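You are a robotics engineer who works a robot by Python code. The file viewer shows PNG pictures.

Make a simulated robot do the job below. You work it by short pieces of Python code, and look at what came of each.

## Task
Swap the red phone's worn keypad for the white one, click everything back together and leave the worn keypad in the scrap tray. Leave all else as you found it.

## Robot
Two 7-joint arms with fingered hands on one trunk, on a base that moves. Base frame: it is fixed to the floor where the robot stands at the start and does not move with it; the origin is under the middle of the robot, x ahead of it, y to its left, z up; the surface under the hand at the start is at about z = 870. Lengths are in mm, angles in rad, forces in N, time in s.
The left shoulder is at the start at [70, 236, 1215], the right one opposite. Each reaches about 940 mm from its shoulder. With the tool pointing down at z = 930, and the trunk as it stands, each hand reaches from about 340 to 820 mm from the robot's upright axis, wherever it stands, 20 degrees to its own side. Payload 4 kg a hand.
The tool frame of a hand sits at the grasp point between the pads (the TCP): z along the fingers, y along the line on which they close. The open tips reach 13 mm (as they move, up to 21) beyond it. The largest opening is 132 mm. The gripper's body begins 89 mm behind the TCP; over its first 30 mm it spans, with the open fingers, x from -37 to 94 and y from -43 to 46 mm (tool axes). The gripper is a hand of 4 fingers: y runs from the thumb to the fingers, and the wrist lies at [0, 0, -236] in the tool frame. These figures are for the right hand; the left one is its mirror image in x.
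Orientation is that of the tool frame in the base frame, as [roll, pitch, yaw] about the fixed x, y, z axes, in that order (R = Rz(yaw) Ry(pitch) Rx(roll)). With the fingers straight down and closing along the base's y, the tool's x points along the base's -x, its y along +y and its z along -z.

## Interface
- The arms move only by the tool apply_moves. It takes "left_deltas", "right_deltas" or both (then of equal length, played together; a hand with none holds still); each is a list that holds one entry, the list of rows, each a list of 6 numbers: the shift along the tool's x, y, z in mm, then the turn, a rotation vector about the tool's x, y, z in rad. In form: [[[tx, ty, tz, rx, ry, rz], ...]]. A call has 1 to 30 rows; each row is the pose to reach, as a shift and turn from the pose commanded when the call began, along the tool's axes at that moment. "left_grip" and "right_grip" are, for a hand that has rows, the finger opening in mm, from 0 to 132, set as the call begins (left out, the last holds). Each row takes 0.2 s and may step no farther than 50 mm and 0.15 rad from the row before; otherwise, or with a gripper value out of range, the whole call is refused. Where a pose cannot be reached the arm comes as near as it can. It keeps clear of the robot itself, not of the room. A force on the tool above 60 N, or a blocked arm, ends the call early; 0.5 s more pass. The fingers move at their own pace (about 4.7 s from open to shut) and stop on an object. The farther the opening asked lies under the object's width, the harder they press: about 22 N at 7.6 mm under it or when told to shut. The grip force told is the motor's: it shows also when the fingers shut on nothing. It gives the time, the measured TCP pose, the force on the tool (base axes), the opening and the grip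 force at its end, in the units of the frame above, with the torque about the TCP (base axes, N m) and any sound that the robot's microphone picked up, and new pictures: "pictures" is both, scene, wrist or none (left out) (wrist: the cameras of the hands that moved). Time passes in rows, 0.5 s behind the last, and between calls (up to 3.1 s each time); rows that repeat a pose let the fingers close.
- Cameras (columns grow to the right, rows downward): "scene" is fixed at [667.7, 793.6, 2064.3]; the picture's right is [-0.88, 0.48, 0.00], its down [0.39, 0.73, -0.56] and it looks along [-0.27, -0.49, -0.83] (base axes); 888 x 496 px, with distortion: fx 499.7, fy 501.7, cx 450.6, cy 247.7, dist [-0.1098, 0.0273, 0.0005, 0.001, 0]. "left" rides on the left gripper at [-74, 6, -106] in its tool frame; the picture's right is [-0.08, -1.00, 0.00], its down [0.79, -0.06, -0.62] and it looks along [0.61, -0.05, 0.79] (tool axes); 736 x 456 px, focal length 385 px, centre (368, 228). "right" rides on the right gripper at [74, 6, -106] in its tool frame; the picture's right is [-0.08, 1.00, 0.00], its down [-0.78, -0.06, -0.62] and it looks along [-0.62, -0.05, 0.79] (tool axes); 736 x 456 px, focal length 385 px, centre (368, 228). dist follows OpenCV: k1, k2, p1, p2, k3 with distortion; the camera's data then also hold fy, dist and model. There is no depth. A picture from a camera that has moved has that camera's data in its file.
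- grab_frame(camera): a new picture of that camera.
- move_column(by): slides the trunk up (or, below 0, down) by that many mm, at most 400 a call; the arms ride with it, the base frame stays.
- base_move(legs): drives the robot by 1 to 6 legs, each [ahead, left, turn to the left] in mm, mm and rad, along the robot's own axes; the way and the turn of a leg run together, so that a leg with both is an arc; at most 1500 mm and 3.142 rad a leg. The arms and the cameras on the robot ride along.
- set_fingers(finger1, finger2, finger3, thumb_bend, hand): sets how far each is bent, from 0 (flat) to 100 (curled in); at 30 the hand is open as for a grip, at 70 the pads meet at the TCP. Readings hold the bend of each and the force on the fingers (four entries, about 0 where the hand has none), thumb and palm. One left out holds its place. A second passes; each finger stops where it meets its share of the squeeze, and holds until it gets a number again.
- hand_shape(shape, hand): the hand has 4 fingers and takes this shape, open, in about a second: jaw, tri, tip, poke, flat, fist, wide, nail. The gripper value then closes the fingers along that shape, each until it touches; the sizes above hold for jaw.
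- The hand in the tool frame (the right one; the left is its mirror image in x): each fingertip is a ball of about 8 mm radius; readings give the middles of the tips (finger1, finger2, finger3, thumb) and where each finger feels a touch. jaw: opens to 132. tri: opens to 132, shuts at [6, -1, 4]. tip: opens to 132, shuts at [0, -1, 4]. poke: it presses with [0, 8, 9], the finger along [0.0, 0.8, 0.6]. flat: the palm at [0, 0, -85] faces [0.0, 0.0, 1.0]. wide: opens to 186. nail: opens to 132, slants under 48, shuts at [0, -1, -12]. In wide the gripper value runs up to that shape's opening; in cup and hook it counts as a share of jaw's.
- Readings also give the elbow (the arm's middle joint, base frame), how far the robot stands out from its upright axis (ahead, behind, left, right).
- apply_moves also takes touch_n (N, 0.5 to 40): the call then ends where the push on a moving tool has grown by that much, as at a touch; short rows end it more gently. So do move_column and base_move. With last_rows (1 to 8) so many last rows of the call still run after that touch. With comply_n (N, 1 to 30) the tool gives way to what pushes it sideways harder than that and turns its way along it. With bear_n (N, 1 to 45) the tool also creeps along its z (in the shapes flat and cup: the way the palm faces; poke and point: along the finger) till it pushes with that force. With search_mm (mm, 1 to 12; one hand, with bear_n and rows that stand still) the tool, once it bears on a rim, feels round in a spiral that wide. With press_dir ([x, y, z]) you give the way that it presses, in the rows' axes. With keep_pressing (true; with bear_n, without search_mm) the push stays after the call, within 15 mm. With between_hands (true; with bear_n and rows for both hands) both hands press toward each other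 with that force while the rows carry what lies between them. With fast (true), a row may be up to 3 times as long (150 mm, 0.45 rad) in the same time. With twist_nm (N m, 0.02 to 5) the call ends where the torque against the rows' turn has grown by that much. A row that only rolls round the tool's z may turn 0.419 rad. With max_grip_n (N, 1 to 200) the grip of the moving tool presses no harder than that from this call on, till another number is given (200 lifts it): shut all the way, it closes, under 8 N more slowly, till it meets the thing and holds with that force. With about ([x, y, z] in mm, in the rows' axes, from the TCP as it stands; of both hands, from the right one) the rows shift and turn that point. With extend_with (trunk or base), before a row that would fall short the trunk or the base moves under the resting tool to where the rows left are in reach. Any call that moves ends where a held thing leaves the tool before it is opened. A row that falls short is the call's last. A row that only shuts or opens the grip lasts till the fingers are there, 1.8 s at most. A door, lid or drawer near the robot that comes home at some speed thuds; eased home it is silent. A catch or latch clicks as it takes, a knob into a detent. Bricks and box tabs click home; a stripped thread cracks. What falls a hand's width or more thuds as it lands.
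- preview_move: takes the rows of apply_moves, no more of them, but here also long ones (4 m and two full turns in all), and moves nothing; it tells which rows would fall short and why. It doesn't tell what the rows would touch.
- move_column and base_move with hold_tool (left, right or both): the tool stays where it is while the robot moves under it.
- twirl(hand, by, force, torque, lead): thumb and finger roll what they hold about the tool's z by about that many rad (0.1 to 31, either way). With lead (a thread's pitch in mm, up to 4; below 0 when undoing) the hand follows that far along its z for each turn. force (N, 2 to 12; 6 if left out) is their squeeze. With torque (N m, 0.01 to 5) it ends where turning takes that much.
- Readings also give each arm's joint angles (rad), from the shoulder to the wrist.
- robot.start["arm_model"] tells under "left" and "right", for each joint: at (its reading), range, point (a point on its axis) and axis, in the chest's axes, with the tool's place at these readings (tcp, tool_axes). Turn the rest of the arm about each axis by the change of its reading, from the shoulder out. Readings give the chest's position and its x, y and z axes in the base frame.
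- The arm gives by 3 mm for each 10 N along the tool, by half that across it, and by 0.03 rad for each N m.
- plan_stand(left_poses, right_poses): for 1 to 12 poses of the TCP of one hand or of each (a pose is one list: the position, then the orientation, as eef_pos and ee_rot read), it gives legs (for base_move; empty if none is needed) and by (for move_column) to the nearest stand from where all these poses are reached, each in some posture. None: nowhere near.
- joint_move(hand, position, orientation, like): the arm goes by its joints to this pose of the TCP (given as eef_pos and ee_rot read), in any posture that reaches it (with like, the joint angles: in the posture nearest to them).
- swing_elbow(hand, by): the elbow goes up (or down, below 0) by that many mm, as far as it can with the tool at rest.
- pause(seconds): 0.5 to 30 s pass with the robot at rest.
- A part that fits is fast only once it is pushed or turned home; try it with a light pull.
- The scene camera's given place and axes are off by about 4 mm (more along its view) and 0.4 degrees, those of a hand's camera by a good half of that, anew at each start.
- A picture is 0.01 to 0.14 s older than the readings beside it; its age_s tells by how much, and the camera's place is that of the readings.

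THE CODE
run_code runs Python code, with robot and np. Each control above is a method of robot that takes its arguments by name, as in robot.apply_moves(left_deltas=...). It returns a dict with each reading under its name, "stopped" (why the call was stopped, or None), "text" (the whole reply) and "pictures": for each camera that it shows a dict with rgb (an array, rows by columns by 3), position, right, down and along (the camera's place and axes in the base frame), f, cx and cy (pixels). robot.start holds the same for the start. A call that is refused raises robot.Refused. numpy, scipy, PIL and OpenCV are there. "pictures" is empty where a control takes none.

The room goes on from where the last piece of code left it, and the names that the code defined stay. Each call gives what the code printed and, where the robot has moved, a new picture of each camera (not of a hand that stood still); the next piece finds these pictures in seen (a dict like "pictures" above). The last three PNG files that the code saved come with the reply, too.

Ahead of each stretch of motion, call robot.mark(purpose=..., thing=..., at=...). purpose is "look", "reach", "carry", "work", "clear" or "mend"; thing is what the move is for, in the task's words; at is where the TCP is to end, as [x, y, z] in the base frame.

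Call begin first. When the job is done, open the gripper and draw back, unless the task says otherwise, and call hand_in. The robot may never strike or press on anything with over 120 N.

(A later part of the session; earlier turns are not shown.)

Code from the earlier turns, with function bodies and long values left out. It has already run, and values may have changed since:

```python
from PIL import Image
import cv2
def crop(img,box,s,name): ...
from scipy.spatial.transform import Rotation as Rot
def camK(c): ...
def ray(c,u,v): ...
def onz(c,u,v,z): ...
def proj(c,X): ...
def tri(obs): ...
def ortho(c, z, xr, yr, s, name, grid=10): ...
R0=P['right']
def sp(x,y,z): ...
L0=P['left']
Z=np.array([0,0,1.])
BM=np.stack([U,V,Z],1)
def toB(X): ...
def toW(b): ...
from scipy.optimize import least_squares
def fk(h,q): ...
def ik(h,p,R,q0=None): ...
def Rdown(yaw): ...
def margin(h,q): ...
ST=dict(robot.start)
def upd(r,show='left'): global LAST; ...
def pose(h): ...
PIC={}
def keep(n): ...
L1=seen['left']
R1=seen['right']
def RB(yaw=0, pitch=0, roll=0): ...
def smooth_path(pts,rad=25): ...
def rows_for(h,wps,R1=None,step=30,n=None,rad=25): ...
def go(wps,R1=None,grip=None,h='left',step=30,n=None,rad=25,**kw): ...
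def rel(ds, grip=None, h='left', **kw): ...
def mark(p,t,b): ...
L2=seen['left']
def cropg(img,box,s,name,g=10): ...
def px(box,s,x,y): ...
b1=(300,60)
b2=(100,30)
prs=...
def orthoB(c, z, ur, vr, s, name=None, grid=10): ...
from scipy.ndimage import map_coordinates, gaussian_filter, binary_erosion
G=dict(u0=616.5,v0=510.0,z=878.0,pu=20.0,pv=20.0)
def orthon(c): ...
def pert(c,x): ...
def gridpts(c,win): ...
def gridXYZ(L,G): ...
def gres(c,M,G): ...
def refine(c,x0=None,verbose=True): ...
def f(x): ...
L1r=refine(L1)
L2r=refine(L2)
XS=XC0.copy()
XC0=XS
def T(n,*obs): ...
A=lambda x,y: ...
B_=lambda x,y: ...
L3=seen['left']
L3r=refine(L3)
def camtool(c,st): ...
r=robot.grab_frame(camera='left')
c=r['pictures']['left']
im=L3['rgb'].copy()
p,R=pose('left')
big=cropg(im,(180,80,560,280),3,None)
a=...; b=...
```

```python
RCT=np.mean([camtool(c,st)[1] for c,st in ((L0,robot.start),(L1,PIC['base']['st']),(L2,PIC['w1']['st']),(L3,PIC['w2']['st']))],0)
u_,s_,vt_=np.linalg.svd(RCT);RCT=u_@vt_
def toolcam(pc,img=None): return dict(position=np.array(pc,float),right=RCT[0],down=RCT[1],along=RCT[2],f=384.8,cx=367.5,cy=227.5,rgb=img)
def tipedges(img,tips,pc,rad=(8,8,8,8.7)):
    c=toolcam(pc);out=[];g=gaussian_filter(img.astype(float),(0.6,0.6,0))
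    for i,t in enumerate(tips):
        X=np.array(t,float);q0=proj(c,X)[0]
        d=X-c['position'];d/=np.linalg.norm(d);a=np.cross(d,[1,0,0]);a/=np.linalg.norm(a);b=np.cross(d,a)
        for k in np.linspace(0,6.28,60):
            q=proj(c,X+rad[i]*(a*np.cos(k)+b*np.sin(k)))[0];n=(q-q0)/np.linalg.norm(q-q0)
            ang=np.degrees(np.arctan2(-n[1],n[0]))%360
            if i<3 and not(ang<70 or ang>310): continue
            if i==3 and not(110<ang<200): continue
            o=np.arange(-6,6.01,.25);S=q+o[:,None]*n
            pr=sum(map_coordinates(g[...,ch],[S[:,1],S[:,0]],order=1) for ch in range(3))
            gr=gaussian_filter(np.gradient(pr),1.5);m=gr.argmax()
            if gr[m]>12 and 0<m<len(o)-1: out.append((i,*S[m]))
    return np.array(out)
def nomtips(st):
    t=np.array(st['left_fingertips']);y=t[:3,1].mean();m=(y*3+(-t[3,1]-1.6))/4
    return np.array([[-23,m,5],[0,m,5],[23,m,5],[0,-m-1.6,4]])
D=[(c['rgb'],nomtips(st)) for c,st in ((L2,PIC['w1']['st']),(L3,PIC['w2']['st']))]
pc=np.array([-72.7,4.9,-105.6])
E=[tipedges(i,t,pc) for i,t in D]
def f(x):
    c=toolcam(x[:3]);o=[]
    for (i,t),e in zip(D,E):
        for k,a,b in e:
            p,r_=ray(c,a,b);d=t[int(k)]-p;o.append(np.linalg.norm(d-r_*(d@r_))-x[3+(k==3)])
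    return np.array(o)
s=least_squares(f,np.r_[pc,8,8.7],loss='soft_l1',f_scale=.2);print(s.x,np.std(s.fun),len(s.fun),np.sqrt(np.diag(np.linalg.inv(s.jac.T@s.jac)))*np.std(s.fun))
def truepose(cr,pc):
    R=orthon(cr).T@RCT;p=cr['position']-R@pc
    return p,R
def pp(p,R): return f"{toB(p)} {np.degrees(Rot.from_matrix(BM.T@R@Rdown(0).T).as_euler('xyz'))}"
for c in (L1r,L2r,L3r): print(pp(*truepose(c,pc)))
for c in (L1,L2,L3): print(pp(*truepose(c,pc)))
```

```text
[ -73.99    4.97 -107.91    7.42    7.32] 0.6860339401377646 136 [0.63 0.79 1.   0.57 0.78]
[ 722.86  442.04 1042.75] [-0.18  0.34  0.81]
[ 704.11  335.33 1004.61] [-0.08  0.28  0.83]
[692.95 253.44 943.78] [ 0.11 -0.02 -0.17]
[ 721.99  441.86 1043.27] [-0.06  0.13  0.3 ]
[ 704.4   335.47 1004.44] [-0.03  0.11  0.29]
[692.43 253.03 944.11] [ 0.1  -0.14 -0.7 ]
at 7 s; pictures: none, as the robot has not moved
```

```python
PC=np.array([-73.7,5.0,-106.7])
XC0=np.array([0.6,0.9,-.45,-1,2.9,9.2])
CUR={}
def look(n=None,verbose=True):
    c=robot.grab_frame(camera='left')['pictures']['left']
    try: cr=refine(c,verbose=verbose)
    except Exception as e:
        print('no grid',e);c=dict(c);c['cx']=367.5;c['cy']=227.5;cr=pert(c,XC0)
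    cr['raw']=c;cr['st']=dict(ST)
    CUR['p'],CUR['R']=truepose(cr,PC);CUR['c']=cr;cr['tp']=(CUR['p'].copy(),CUR['R'].copy())
    if verbose: print('TRUE',pp(CUR['p'],CUR['R']),' by camera data',pp(*truepose(pert(c,XC0),PC)))
    if n: PIC[n]=cr
    return cr
pose_read=pose
def pose(h):
    return (CUR['p'],CUR['R']) if h=='left' else pose_read(h)
def upd(r,show='left'):
    global LAST
    LAST=r
    for k,v in r.items():
        if k not in('pictures',): ST[k]=v
    known=('left_','right_','clock','trunk','robot x','stands out','chest','left joints allow','right joints allow')
    extra=[l for l in r['text'].split('\n') if not l.startswith(known)]
    h=show
    print(h,'read',pp(*pose_read(h)),'F',toB(ST[h+'_wrist_force']),'T',toB(ST[h+'_torque']),'w',ST[h+'_grip_width'],'g',ST[h+'_grasp_force'],'ff',ST[h+'_finger forces'])
    print('  stopped:',r['stopped'],'|',extra,[ (k,v) for k,v in r.items() if 'touch' in k])
    if h=='left': look()
    return r
look()
r=go([[692.7,251.0,918.5]],RB(0),grip=56,n=4)
look('cover_pre');
```

```text
refine n 223 rms 0.25 x [ 0.68  1.06 -0.47  0.15  1.98  9.26] sd [0.1  0.07 0.05 0.28 0.57 0.17]
TRUE [691.94 253.34 942.68] [ 0.11 -0.03 -0.17]  by camera data [691.76 253.06 942.77] [ 0.04  0.02 -0.17]
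left read [692.51 251.25 918.4 ] [ 0.15  0.06 -0.25] F [-0.14  0.37  0.3 ] T [0.02 0.03 0.02] w 55.4 g 0.1 ff [0.1, 0.0, 0.0, 0.0, 0.1, 0.0]
  stopped: None | [] []
refine n 165 rms 0.26 x [ 1.11  1.55  1.61 -4.    2.61 10.02] sd [0.11 0.1  0.05 0.47 0.72 0.23]
TRUE [691.78 251.06 918.84] [-0.16  0.24  0.32]  by camera data [691.23 250.79 916.78] [0.01 0.26 0.27]
refine n 163 rms 0.26 x [ 1.12  1.54  1.61 -3.92  2.71  9.99] sd [0.11 0.1  0.05 0.47 0.73 0.23]
TRUE [691.78 251.06 918.84] [-0.15  0.25  0.31]  by camera data [691.23 250.79 916.78] [0.01 0.26 0.27]
at 8 s; pictures: scene, left
```

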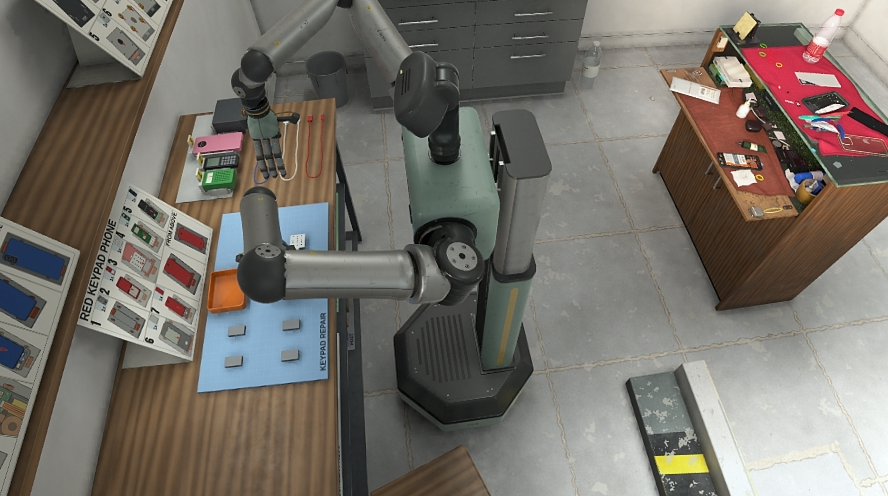

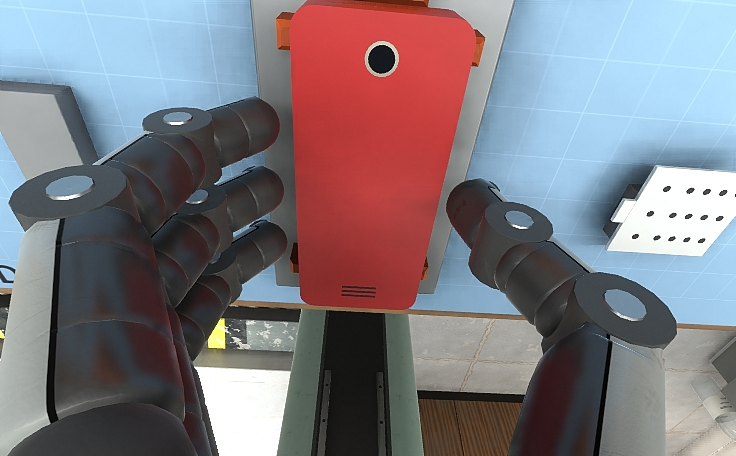

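```python
c=PIC['cover_pre']
Image.fromarray(np.hstack([orthoB(k,916,(625,760),(215,285),6) for k in (L2r,L3r,c)])).save('a.png')
mark('reach',"red phone's back cover",[692,251,918.8])
r=rel([[0,0,0]]*4,grip=38)
print(r['text'])
look('cover_grip',False);
```

```text
left read [692.43 251.43 924.7 ] [ 0.44 -0.17 -0.25] F [-1.62  3.99 11.9 ] T [ 0.14  0.01 -0.01] w 35.9 g 2.9 ff [3.6, 3.4, 3.5, 0.1, 11.3, 0.1]
  stopped: None | [] [('left_touch', [[-23.4, 22.8, 9.7], [-0.2, 22.9, 10.8], [23.0, 22.5, 11.4], [1.3, -23.8, 10.7]])]
refine n 204 rms 0.25 x [ 0.7   1.32 -0.29 -3.13  2.16  7.53] sd [0.07 0.06 0.04 0.21 0.44 0.17]
TRUE [692.24 251.8  924.29] [0.18 0.   0.27]  by camera data [692.07 251.49 924.18] [0.31 0.04 0.36]
clock: 10.3
left_eef_pos: [736.6, -10.2, 924.7]
left_ee_rot: [3.134, 0.003, 2.775]
left_wrist_force: [-0.1, 4.3, 11.9]
left_mean force: [0.7, 1.63, 4.69]
left_torque: [0.13, -0.04, -0.01]
left_grip_width: 35.9
left_grasp_force: 2.9
left_shape: jaw
left_bend: [59.0, 59.0, 59.0, 60.0]
left_finger forces: [3.6, 3.4, 3.5, 0.1, 11.3, 0.1]
left_fingertips: [[-22.5, 25.3, 5.6], [-0.1, 25.8, 4.7], [22.6, 26.2, 5.2], [-0.7, -22.9, 2.1]]
left_touch: [[-23.4, 22.8, 9.7], [-0.2, 22.9, 10.8], [23.0, 22.5, 11.4], [1.3, -23.8, 10.7]]
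left_joint angles: [1.983, 0.173, -2.023, 1.766, -1.131, 0.321, -1.578]
left_elbow: [734.7, 261.9, 1343.2]
right_eef_pos: [631.6, -281.7, 1093.0]
right_ee_rot: [-3.141, -0.002, 2.784]
right_wrist_force: [0.8, -0.7, -0.1]
right_mean force: [0.27, 0.18, -0.09]
right_torque: [0.01, 0.05, -0.02]
right_grip_width: 131.7
right_grasp_force: 0.1
right_shape: jaw
right_bend: [30.0, 30.0, 30.0, 30.0]
right_finger forces: [0.0, 0.1, 0.1, 0.0, 0.0, 0.1]
right_fingertips: [[23.5, 74.8, 4.8], [0.2, 73.7, 4.9], [-22.8, 74.2, 5.0], [-0.1, -75.0, 4.4]]
right_joint angles: [-0.476, 2.524, 0.618, 1.944, -1.115, 0.702, 1.068]
right_elbow: [338.8, -328.4, 1467.4]
left joints allow a turn about the tool's z of: [1.745, -4.712]
trunk travel left (down, up): [-694.0, 246.0]
robot x, y, heading: [270.9, 147.0, -0.362]
stands out: [590.0, 288.0, 333.0, 505.0]
chest position: [275.8, 145.6, 1215.4]
chest axes: [[0.9367, -0.3502, -0.0024], [0.3502, 0.9367, 0.0004], [0.0021, -0.0012, 1.0]]
at 10 s; pictures: scene, left, a.png
```

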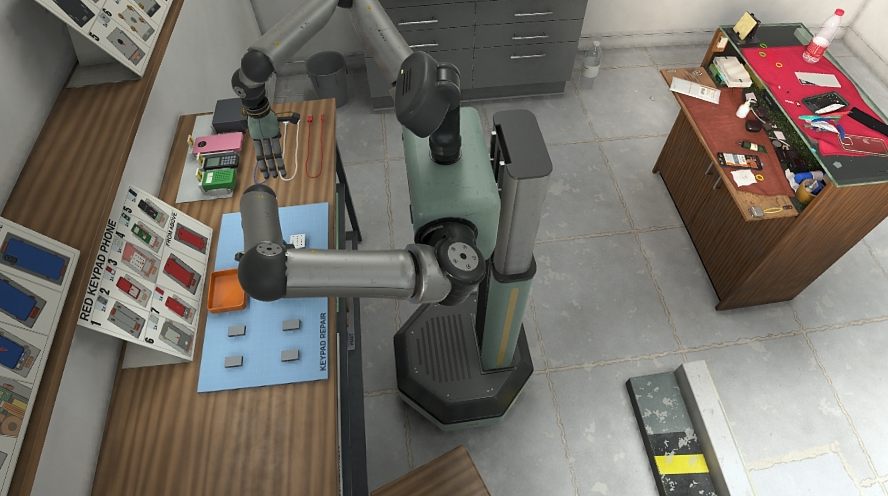

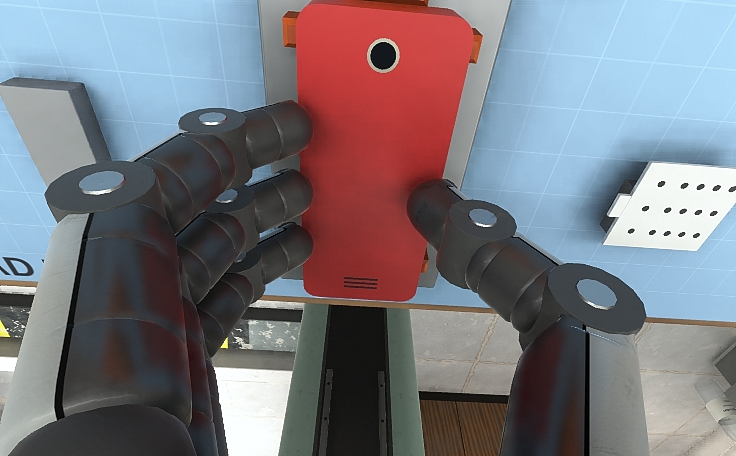

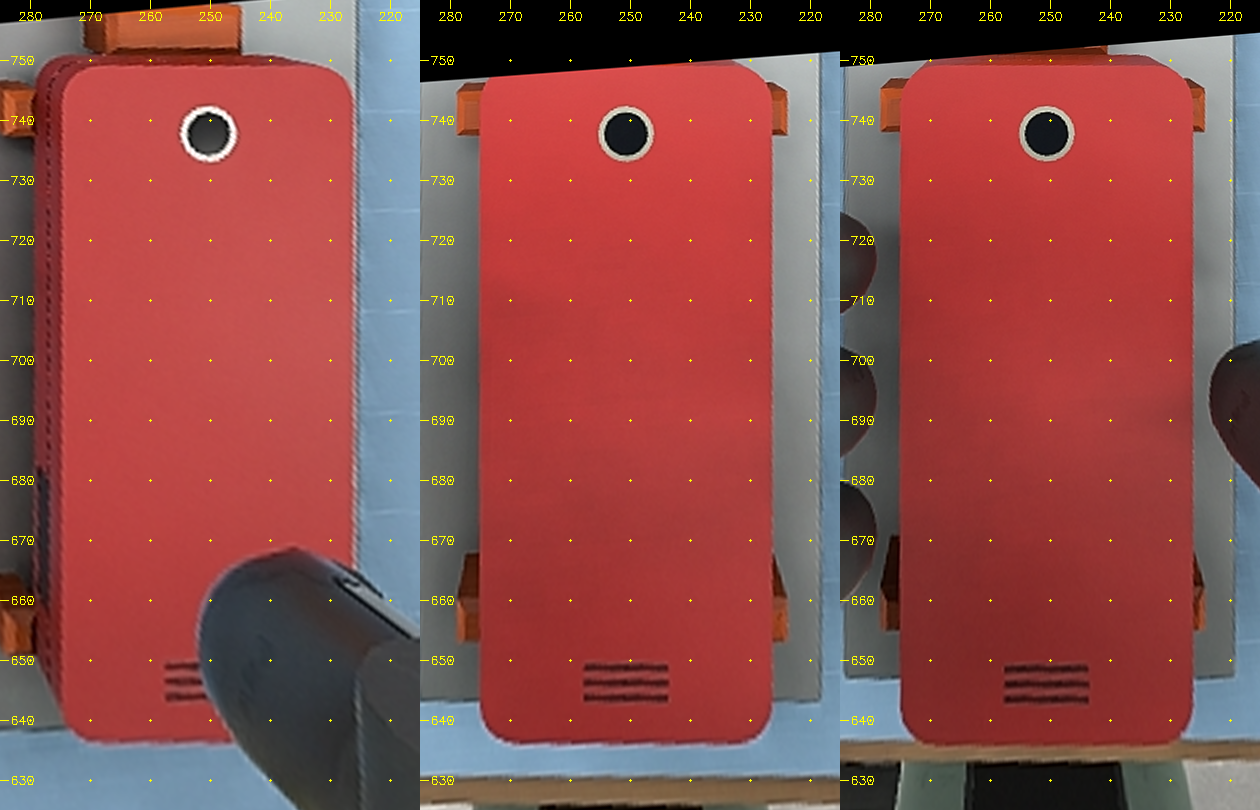

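```python
PC=np.array([-73.7,5.6,-104.0])
mark('mend',"red phone's back cover",[692.7,251.2,916.8])
r=rel([[0,0,0]]*3+[[.4,.3,-2],[.8,.7,-4.2],[.8,.7,-4.7]],grip=55)
print(ST['left_fingertips'])
look('cover_pre',False);
```

```text
left read [693.41 249.98 915.6 ] [-0.03  0.   -0.2 ] F [ 0.61 -0.2  -0.2 ] T [-0.    0.01 -0.03] w 55.0 g 0.1 ff [0.1, 0.0, 0.1, 0.0, 0.0, 0.0]
  stopped: None | [] []
refine n 157 rms 0.26 x [ 1.25  0.35 -0.17 -0.97  2.4   8.05] sd [0.1  0.09 0.05 0.45 0.7  0.23]
TRUE [692.61 249.92 917.35] [-0.12  0.23  0.22]  by camera data [691.92 250.39 917.1 ] [-0.12  0.26  0.29]
[[-23.6, 34.2, 4.5], [-0.1, 34.9, 4.9], [23.0, 34.8, 4.7], [0.7, -36.0, 3.0]]
at 13 s; pictures: scene, left
```

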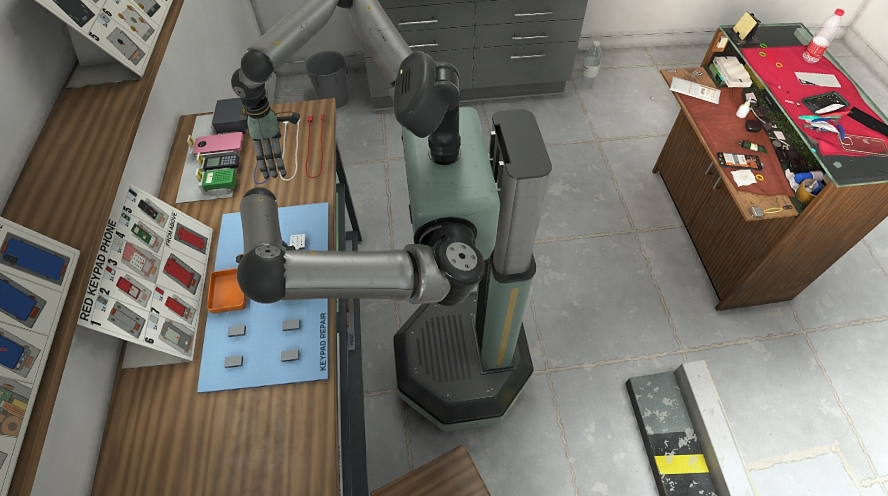

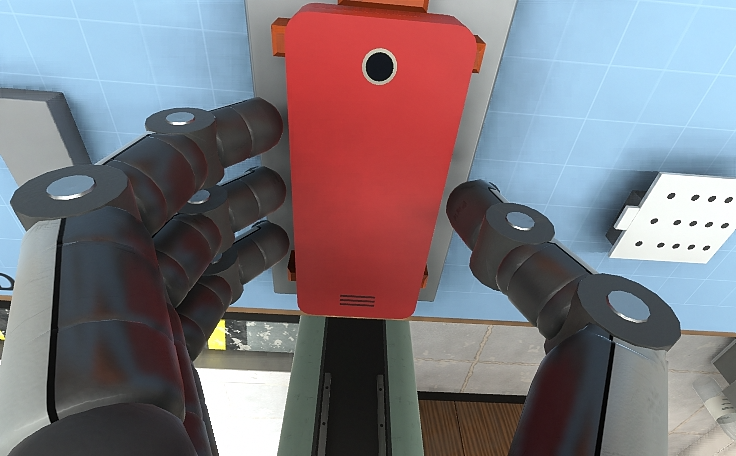

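```python
mark('reach',"red phone's back cover",[692.6,251,916.5])
r=rel([[0,.9,-.9]]*4,grip=39)
print(ST['left_fingertips'])
look('cover_grip',False);
```

```text
left read [691.61 249.94 914.7 ] [-0.03  0.   -0.2 ] F [-0.37 -0.14  0.8 ] T [-0.    0.01 -0.01] w 44.2 g 18.8 ff [5.8, 5.9, 5.8, 0.0, 17.6, 0.0]
  stopped: None | [] [('left_touch', [[-23.3, 23.6, 5.2], [0.0, 23.6, 4.8], [22.8, 23.5, 5.0], [0.0, -23.5, 3.2]])]
refine n 168 rms 0.27 x [-0.26  0.27  0.01 -0.97  3.71  6.89] sd [0.08 0.07 0.05 0.31 0.56 0.22]
TRUE [692.63 250.43 916.19] [-0.16  0.2   0.23]  by camera data [693.59 250.89 915.66] [-0.16  0.15  0.36]
[[-22.4, 29.9, 5.3], [-0.2, 29.8, 5.3], [23.4, 30.2, 5.3], [-0.3, -30.6, 3.5]]
at 15 s; pictures: scene, left
```

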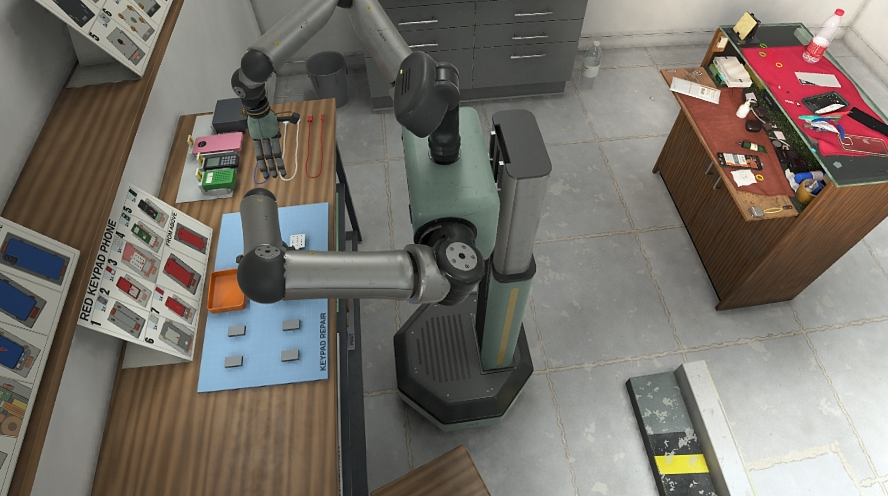

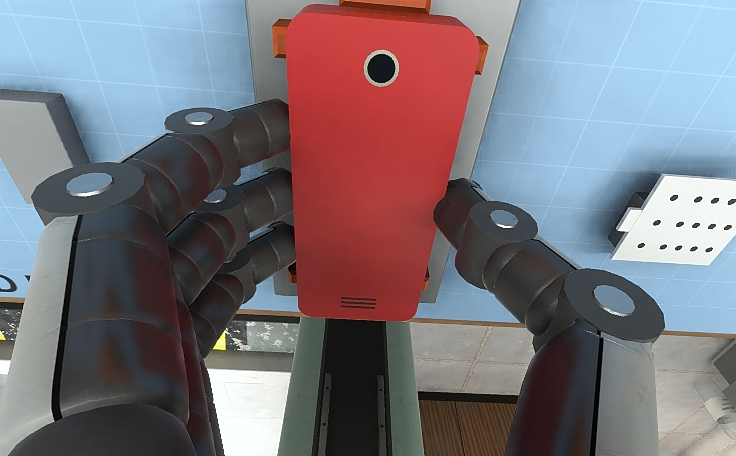

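```python
mark('work',"red phone's back cover",[692.6,250.4,934])
r=rel([[0,0,z] for z in (1.5,3,4.5,6,8,10,13,16,18)])
print(ST['left_fingertips'])
look('cover_up',False);
```

```text
left read [692.69 252.17 934.  ] [-0.15  0.   -0.2 ] F [ 0.01 -0.32  0.5 ] T [-0.01  0.02  0.01] w 43.5 g 13.8 ff [4.6, 4.6, 4.6, 0.1, 13.7, 0.1]
  stopped: None | ['heard: pop'] [('left_touch', [[-23.2, 24.2, 5.2], [0.5, 24.2, 5.1], [22.7, 24.3, 5.4], [-0.1, -25.1, 2.7]])]
refine n 209 rms 0.24 x [ 0.4   0.46 -0.7  -2.54  5.47  8.24] sd [0.07 0.06 0.04 0.22 0.44 0.16]
TRUE [692.82 250.93 933.97] [-0.22  0.19  0.25]  by camera data [693.3  251.46 934.01] [-0.13  0.04  0.3 ]
[[-22.9, 28.9, 5.6], [-0.4, 28.5, 4.6], [22.5, 28.8, 5.6], [-0.3, -30.6, 3.5]]
at 17 s; pictures: scene, left
```

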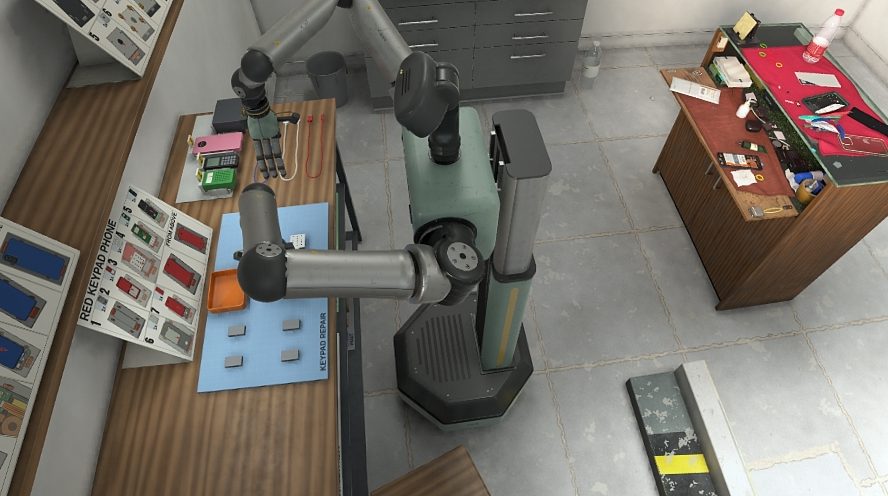

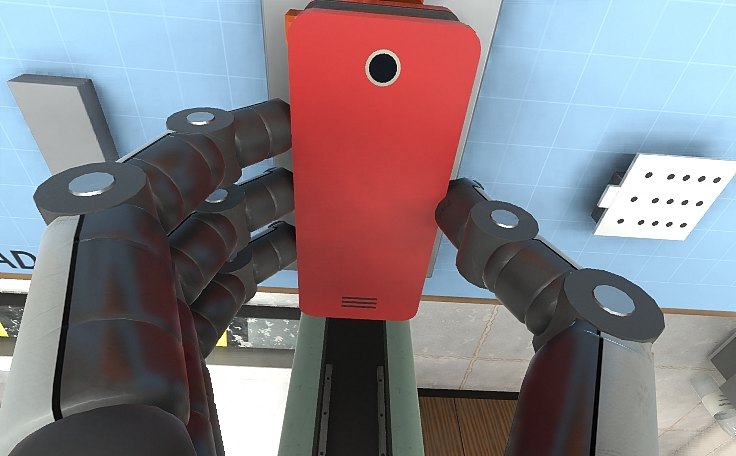

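```python
o=np.array([688.2,375.7,889.5])-toB(sp(506,672,889.5));print(o,np.array([688.2,460.8,889.5])-toB(sp(501,825,889.5)))
for n,(x,y,z) in dict(r3=(234,702,889.5),r4=(219,856,889.5),t1=(85,590,905),t2=(275,575,905),t3=(288,392,905),t4=(100,408,905),tb1=(110,616,880),tb2=(275,595,880)).items(): print(n,toB(sp(x,y,z))+o)
mark('carry',"red phone's back cover",[832,461,897])
r=go([[695,254,955],[832,461,950],[832,461,908]],RB(0.2),step=35)
look('cover_r4',False);
```

```text
[5.82 2.82 0.  ] [6.23 2.72 0.  ]
r3 [832.13 375.56 889.5 ]
r4 [832.01 460.86 889.5 ]
t1 [914.11 307.82 905.  ]
t2 [810.55 311.51 905.  ]
t3 [813.84 196.41 905.  ]
t4 [920.97 192.95 905.  ]
tb1 [910.13 311.04 880.  ]
tb2 [819.4  309.37 880.  ]
left read [833.83 459.1  908.6 ] [ 0.32 -0.46 -0.2 ] F [-0.87  0.31 -0.8 ] T [-0.03  0.01  0.02] w 43.5 g 14.4 ff [4.6, 4.5, 4.7, 0.0, 13.8, 0.0]
  stopped: None | [] [('left_touch', [[-23.4, 23.7, 5.4], [-0.1, 24.2, 4.4], [22.5, 23.5, 5.3], [-0.8, -25.8, 2.9]])]
refine n 322 rms 0.26 x [-0.74  3.35 -0.47 -2.08  3.07 10.15] sd [0.04 0.06 0.07 0.3  0.28 0.18]
TRUE [833.33 460.42 910.19] [ 0.15 -0.18  0.24]  by camera data [834.68 458.16 910.19] [ 0.21 -0.19  0.19]
at 20 s; pictures: scene, left
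```

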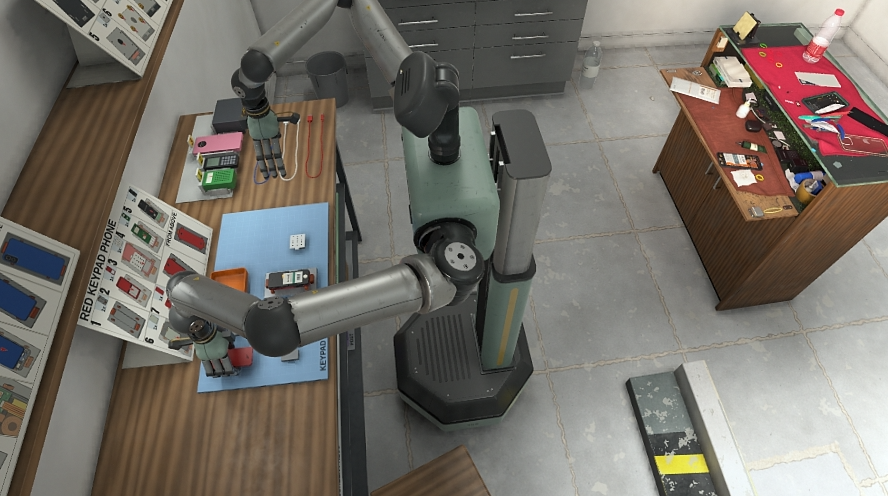

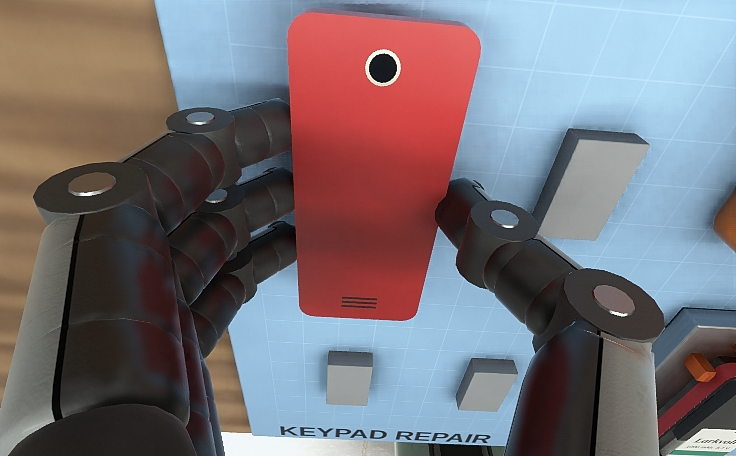

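```python
c=CUR['c']
for q in [(576,139),(649,144),(594,240),(537,236)]: print(toB(onz(c,*q,889.5)))
r=rel([[-1,.4,-z] for z in (4,8,10.5,12,13,14,15,16,17,18)],touch_n=2.0)
look('cover_down',False);
```

```text
[854.85 389.53 889.5 ]
[855.12 363.29 889.5 ]
[811.23 363.24 889.5 ]
[811.34 387.84 889.5 ]
left read [832.29 461.19 892.9 ] [ 0.32 -0.46 -0.37] F [ 0.2  -0.25  0.5 ] T [0.02 0.02 0.02] w 44.0 g 15.0 ff [4.7, 4.6, 4.5, 0.0, 13.8, 0.0]
  stopped: stopped in row 10 (left hand): the force on the tool changed by as much as was asked; the commanded pose now lies on the row's line, as far along as the tool got | ["stopped in row 10 (left hand): the force on the tool changed by as much as was asked; the commanded pose now lies on the row's line, as far along as the tool got"] [('left_touch', [[-23.2, 23.5, 5.0], [0.2, 24.2, 4.9], [22.9, 24.0, 5.8], [0.0, -24.6, 3.3]])]
refine n 312 rms 0.27 x [-0.39  2.83  0.45 -0.12  4.67  7.41] sd [0.04 0.05 0.06 0.29 0.28 0.18]
TRUE [831.94 460.84 893.99] [ 0.17 -0.11  0.22]  by camera data [833.13 458.69 892.97] [ 0.12 -0.21  0.33]
at 23 s; pictures: scene, left
```

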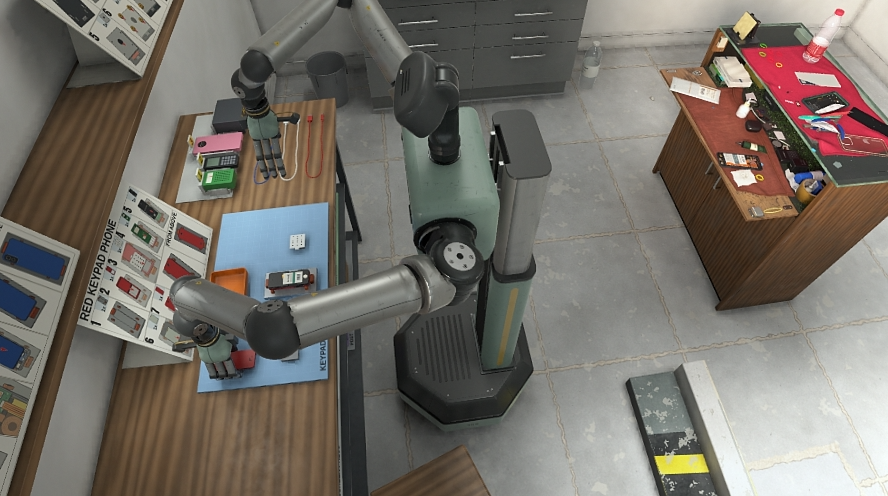

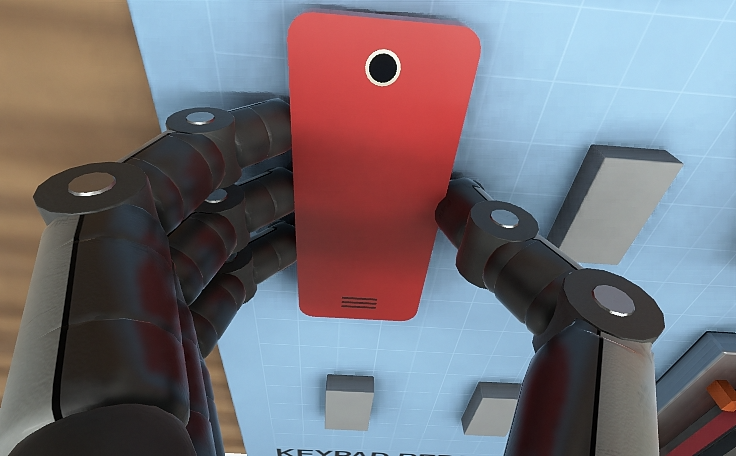

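```python
mark('clear',"red phone's back cover",[832,461,894])
r=rel([[0,0,0]]*2,grip=55)
c=look('cover_rel',False)
cropg(PIC['cover_r4']['rgb'],(616,296,736,456),6,'a.png');cropg(seen['scene']['rgb'],(255,255,325,305),14,'b.png');
```

```text
left read [832.39 461.22 893.  ] [ 0.26 -0.4  -0.2 ] F [-0.39  0.17  0.4 ] T [0.01 0.01 0.02] w 54.5 g 0.0 ff [0.1, 0.1, 0.0, 0.0, 0.1, 0.1]
  stopped: None | [] []
refine n 338 rms 0.27 x [-0.56  2.85  0.59 -0.24  3.91  7.49] sd [0.04 0.05 0.07 0.29 0.31 0.18]
TRUE [831.91 460.81 894.14] [ 0.15 -0.19  0.24]  by camera data [833.18 458.65 893.03] [ 0.11 -0.24  0.34]
at 25 s; pictures: scene, left, a.png, b.png
```

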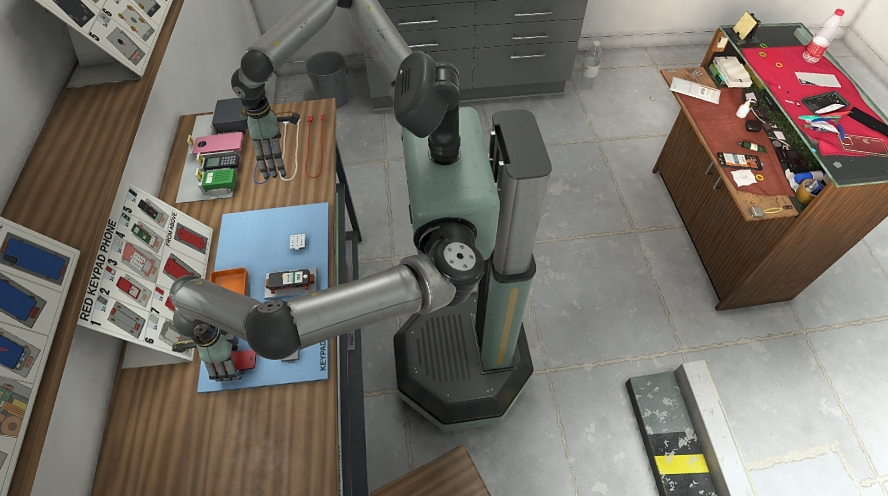

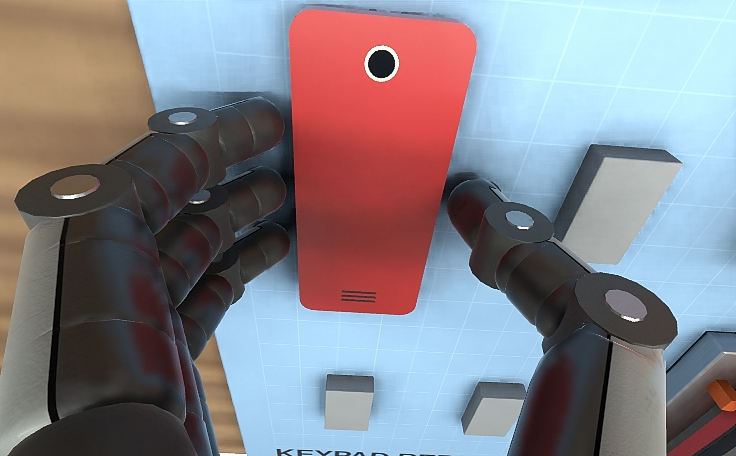

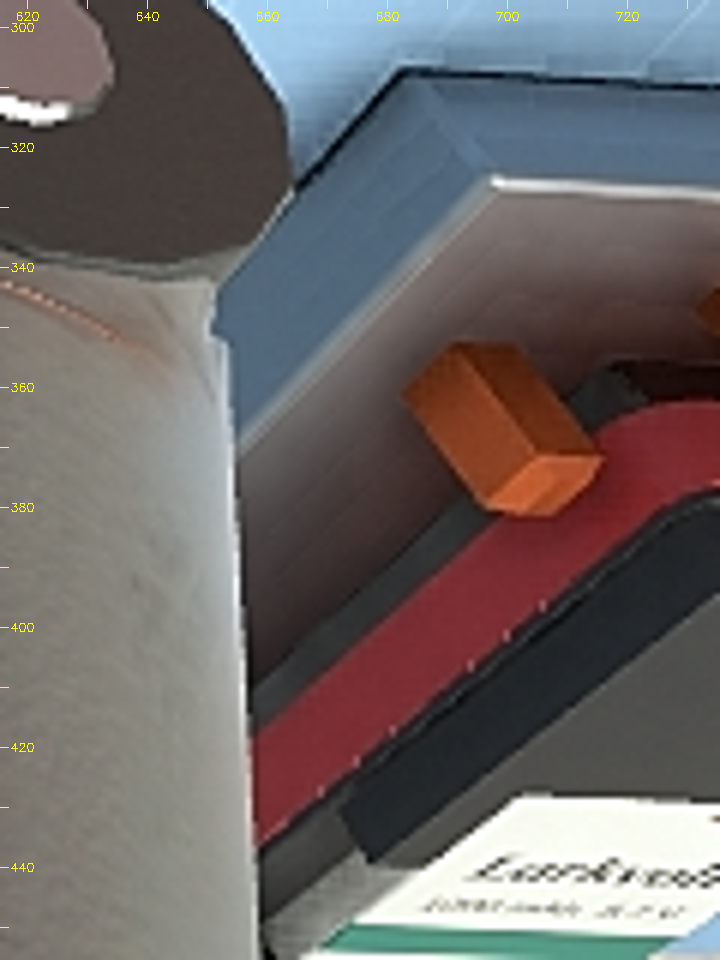

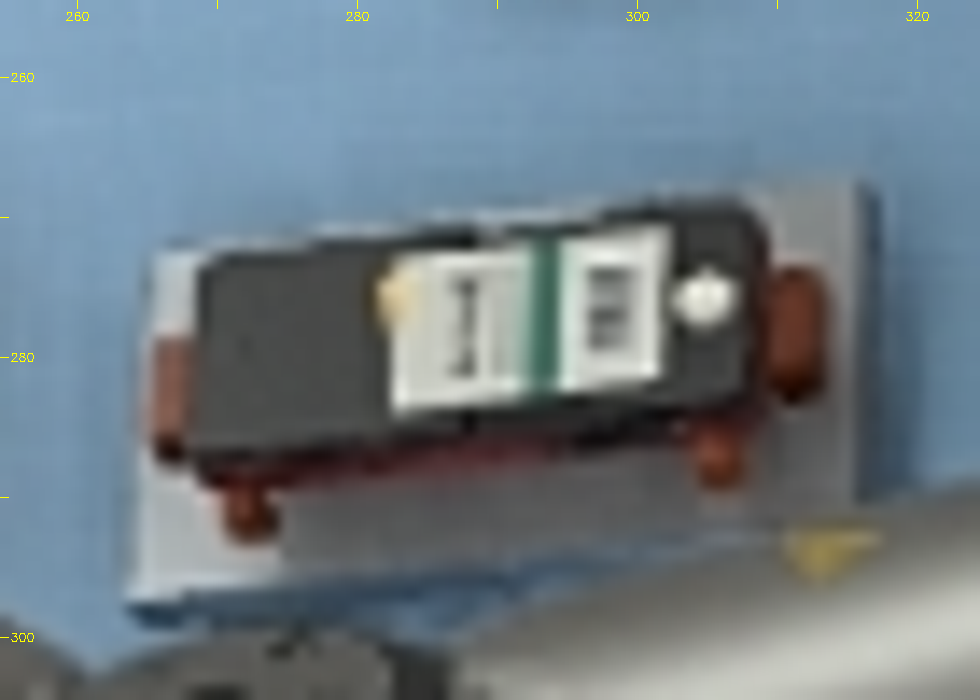

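```python
mark('reach',"red phone's battery",[680,251,920])
r=go([[832,461,935],[706,325,962]],RB(0.2),step=35)
c=look('bat_side',False)
cropg(c['rgb'],(400,0,700,260),4,'a.png');
```

```text
left read [705.01 325.49 959.2 ] [ 0.15  0.06 -0.31] F [ 0.05 -0.41  0.7 ] T [0. 0. 0.] w 54.2 g 0.1 ff [0.0, 0.0, 0.0, 0.0, 0.0, 0.0]
  stopped: None | [] []
refine n 365 rms 0.21 x [-0.18  1.79 -0.15 -1.23  2.71  7.7 ] sd [0.07 0.05 0.04 0.17 0.37 0.11]
TRUE [704.89 324.4  961.05] [-0.03  0.15  0.27]  by camera data [705.65 323.42 960.76] [-0.01  0.16  0.36]
at 27 s; pictures: scene, left, a.png
```

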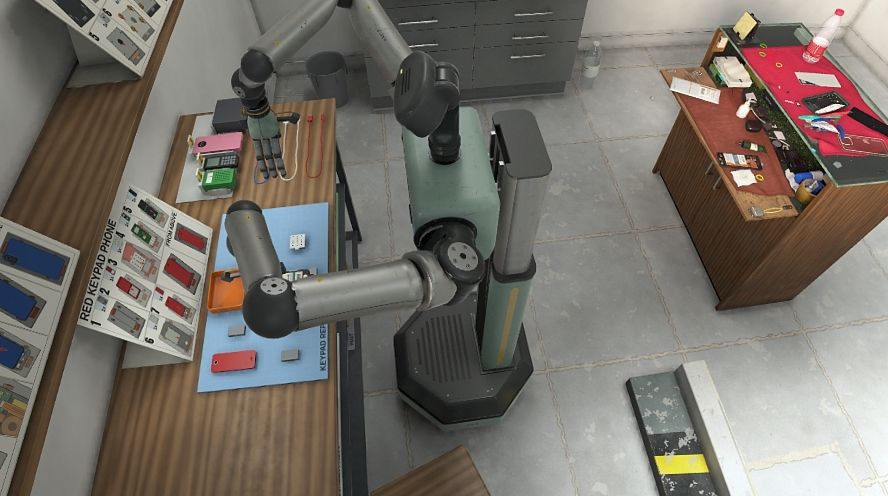

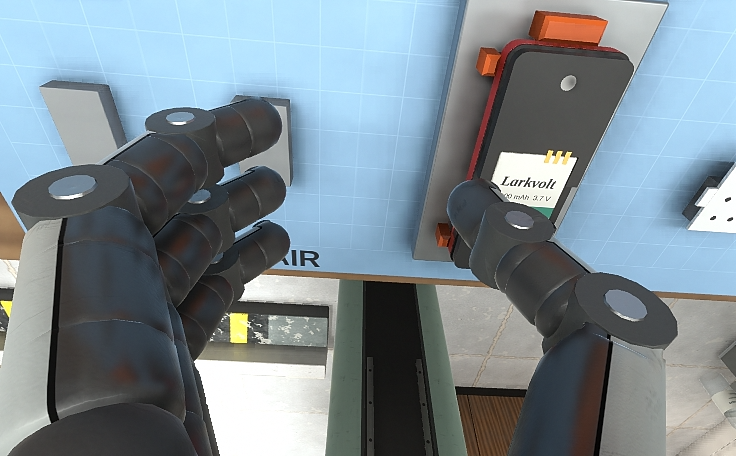

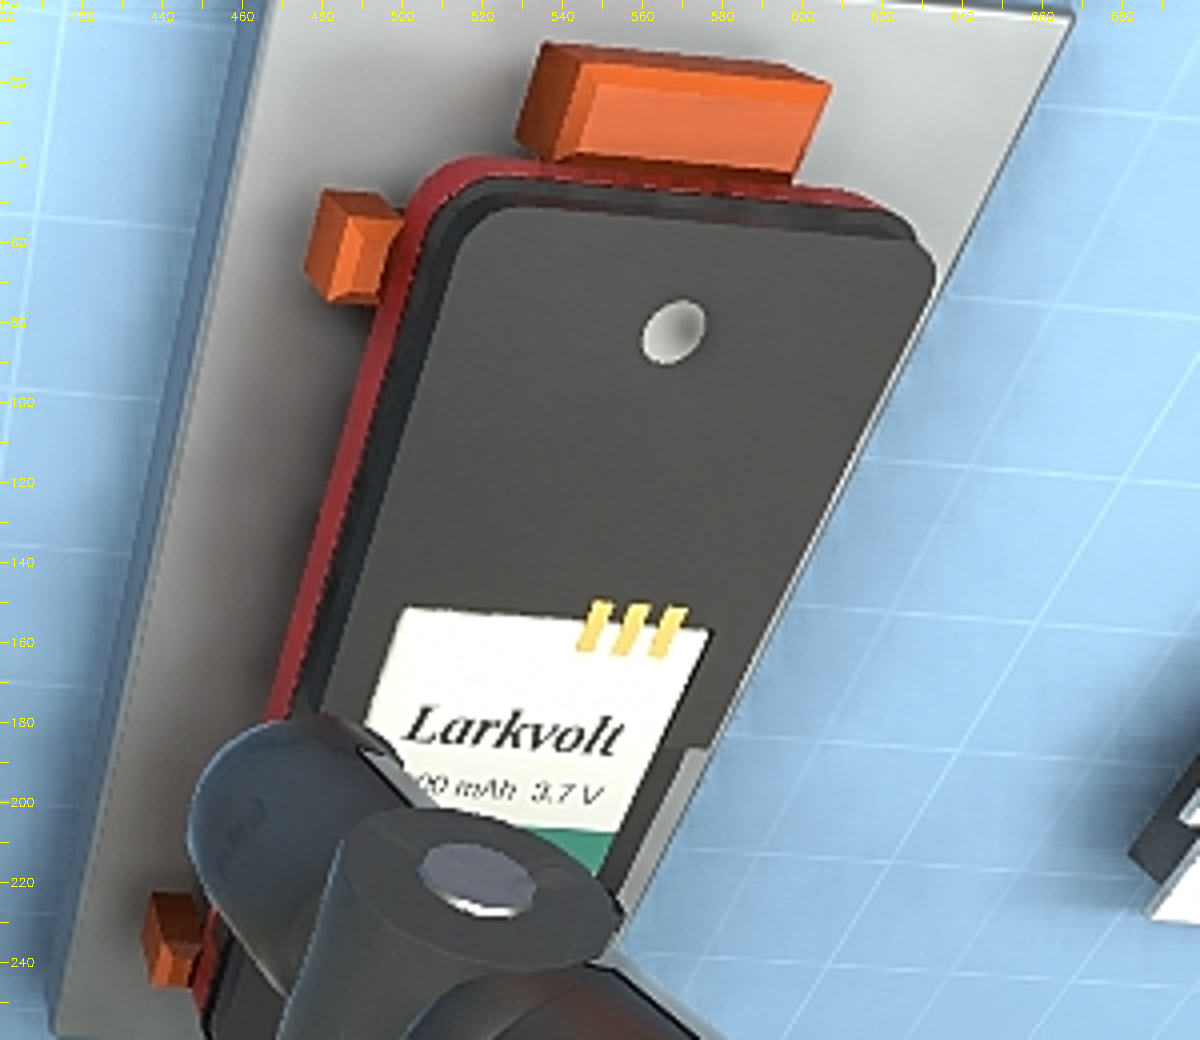

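```python
c=PIC['bat_side'];c2=PIC['cover_r4']
T('bat far left',(c,*px((400,0),4,404,607)),(c2,*px((616,296),6,517,797)))
for q in [(404,607),(708,631),(690,747),(674,332)]: print(toB(onz(c,*px((400,0),4,*q),914.7)))
mark('reach',"red phone's battery",[680,251,908])
r=upd(robot.hand_shape(shape='nail',hand='left'))
print(ST['left_fingertips'],ST['left_bend'])
r=go([[682,255,955],[680,251,930]],RB(0.1),grip=44,n=14)
print(ST['left_fingertips'],ST['left_bend'])
c=look('bat_hover',False)
cropg(c['rgb'],(220,0,540,300),4,'a.png');
```

```text
bat far left [707.58 267.93 915.51] [[-0.4, 0.3], [0.4, -0.1]]
[707.33 267.46 914.7 ]
[707.22 233.77 914.7 ]
[692.74 229.69 914.7 ]
[737.8  250.23 914.7 ]
left read [705.14 325.43 959.2 ] [ 0.15  0.06 -0.31] F [-0.28  0.75  0.1 ] T [0.03 0.02 0.  ] w 127.2 g 0.0 ff [0.0, 0.0, 0.0, 0.0, 0.1, 0.0]
  stopped: None | [] []
refine n 383 rms 0.21 x [-0.32  1.41  0.01 -1.98  2.93  7.8 ] sd [0.07 0.05 0.04 0.17 0.35 0.11]
TRUE [704.76 323.93 961.17] [-0.11  0.19  0.26]  by camera data [705.69 323.42 960.7 ] [-0.05  0.19  0.34]
[[-23.0, 94.4, -6.0], [0.0, 74.3, 5.5], [23.7, 99.0, -8.8], [-0.4, -71.5, 5.4]] [10.0, 30.0, 5.0, 33.0]
left read [678.87 253.35 928.  ] [ 0.26 -0.4  -0.83] F [-0.46 -1.03  0.1 ] T [-0.02  0.   -0.01] w 42.3 g 0.1 ff [0.0, 0.1, 0.0, 0.0, 0.0, 0.0]
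  stopped: None | [] []
refine n 221 rms 0.25 x [-0.99  1.25 -1.04 -2.75  1.2   9.06] sd [0.09 0.07 0.05 0.31 0.56 0.18]
TRUE [678.56 252.88 929.92] [ 0.03 -0.26 -0.16]  by camera data [679.97 252.7  930.63] [ 0.13 -0.16 -0.15]
[[-22.7, 98.5, -8.5], [0.5, 30.2, -10.8], [22.3, 103.0, -13.4], [-0.3, -32.3, -12.2]] [4.0, 61.0, 1.0, 42.0]
at 32 s; pictures: scene, left, a.png
```

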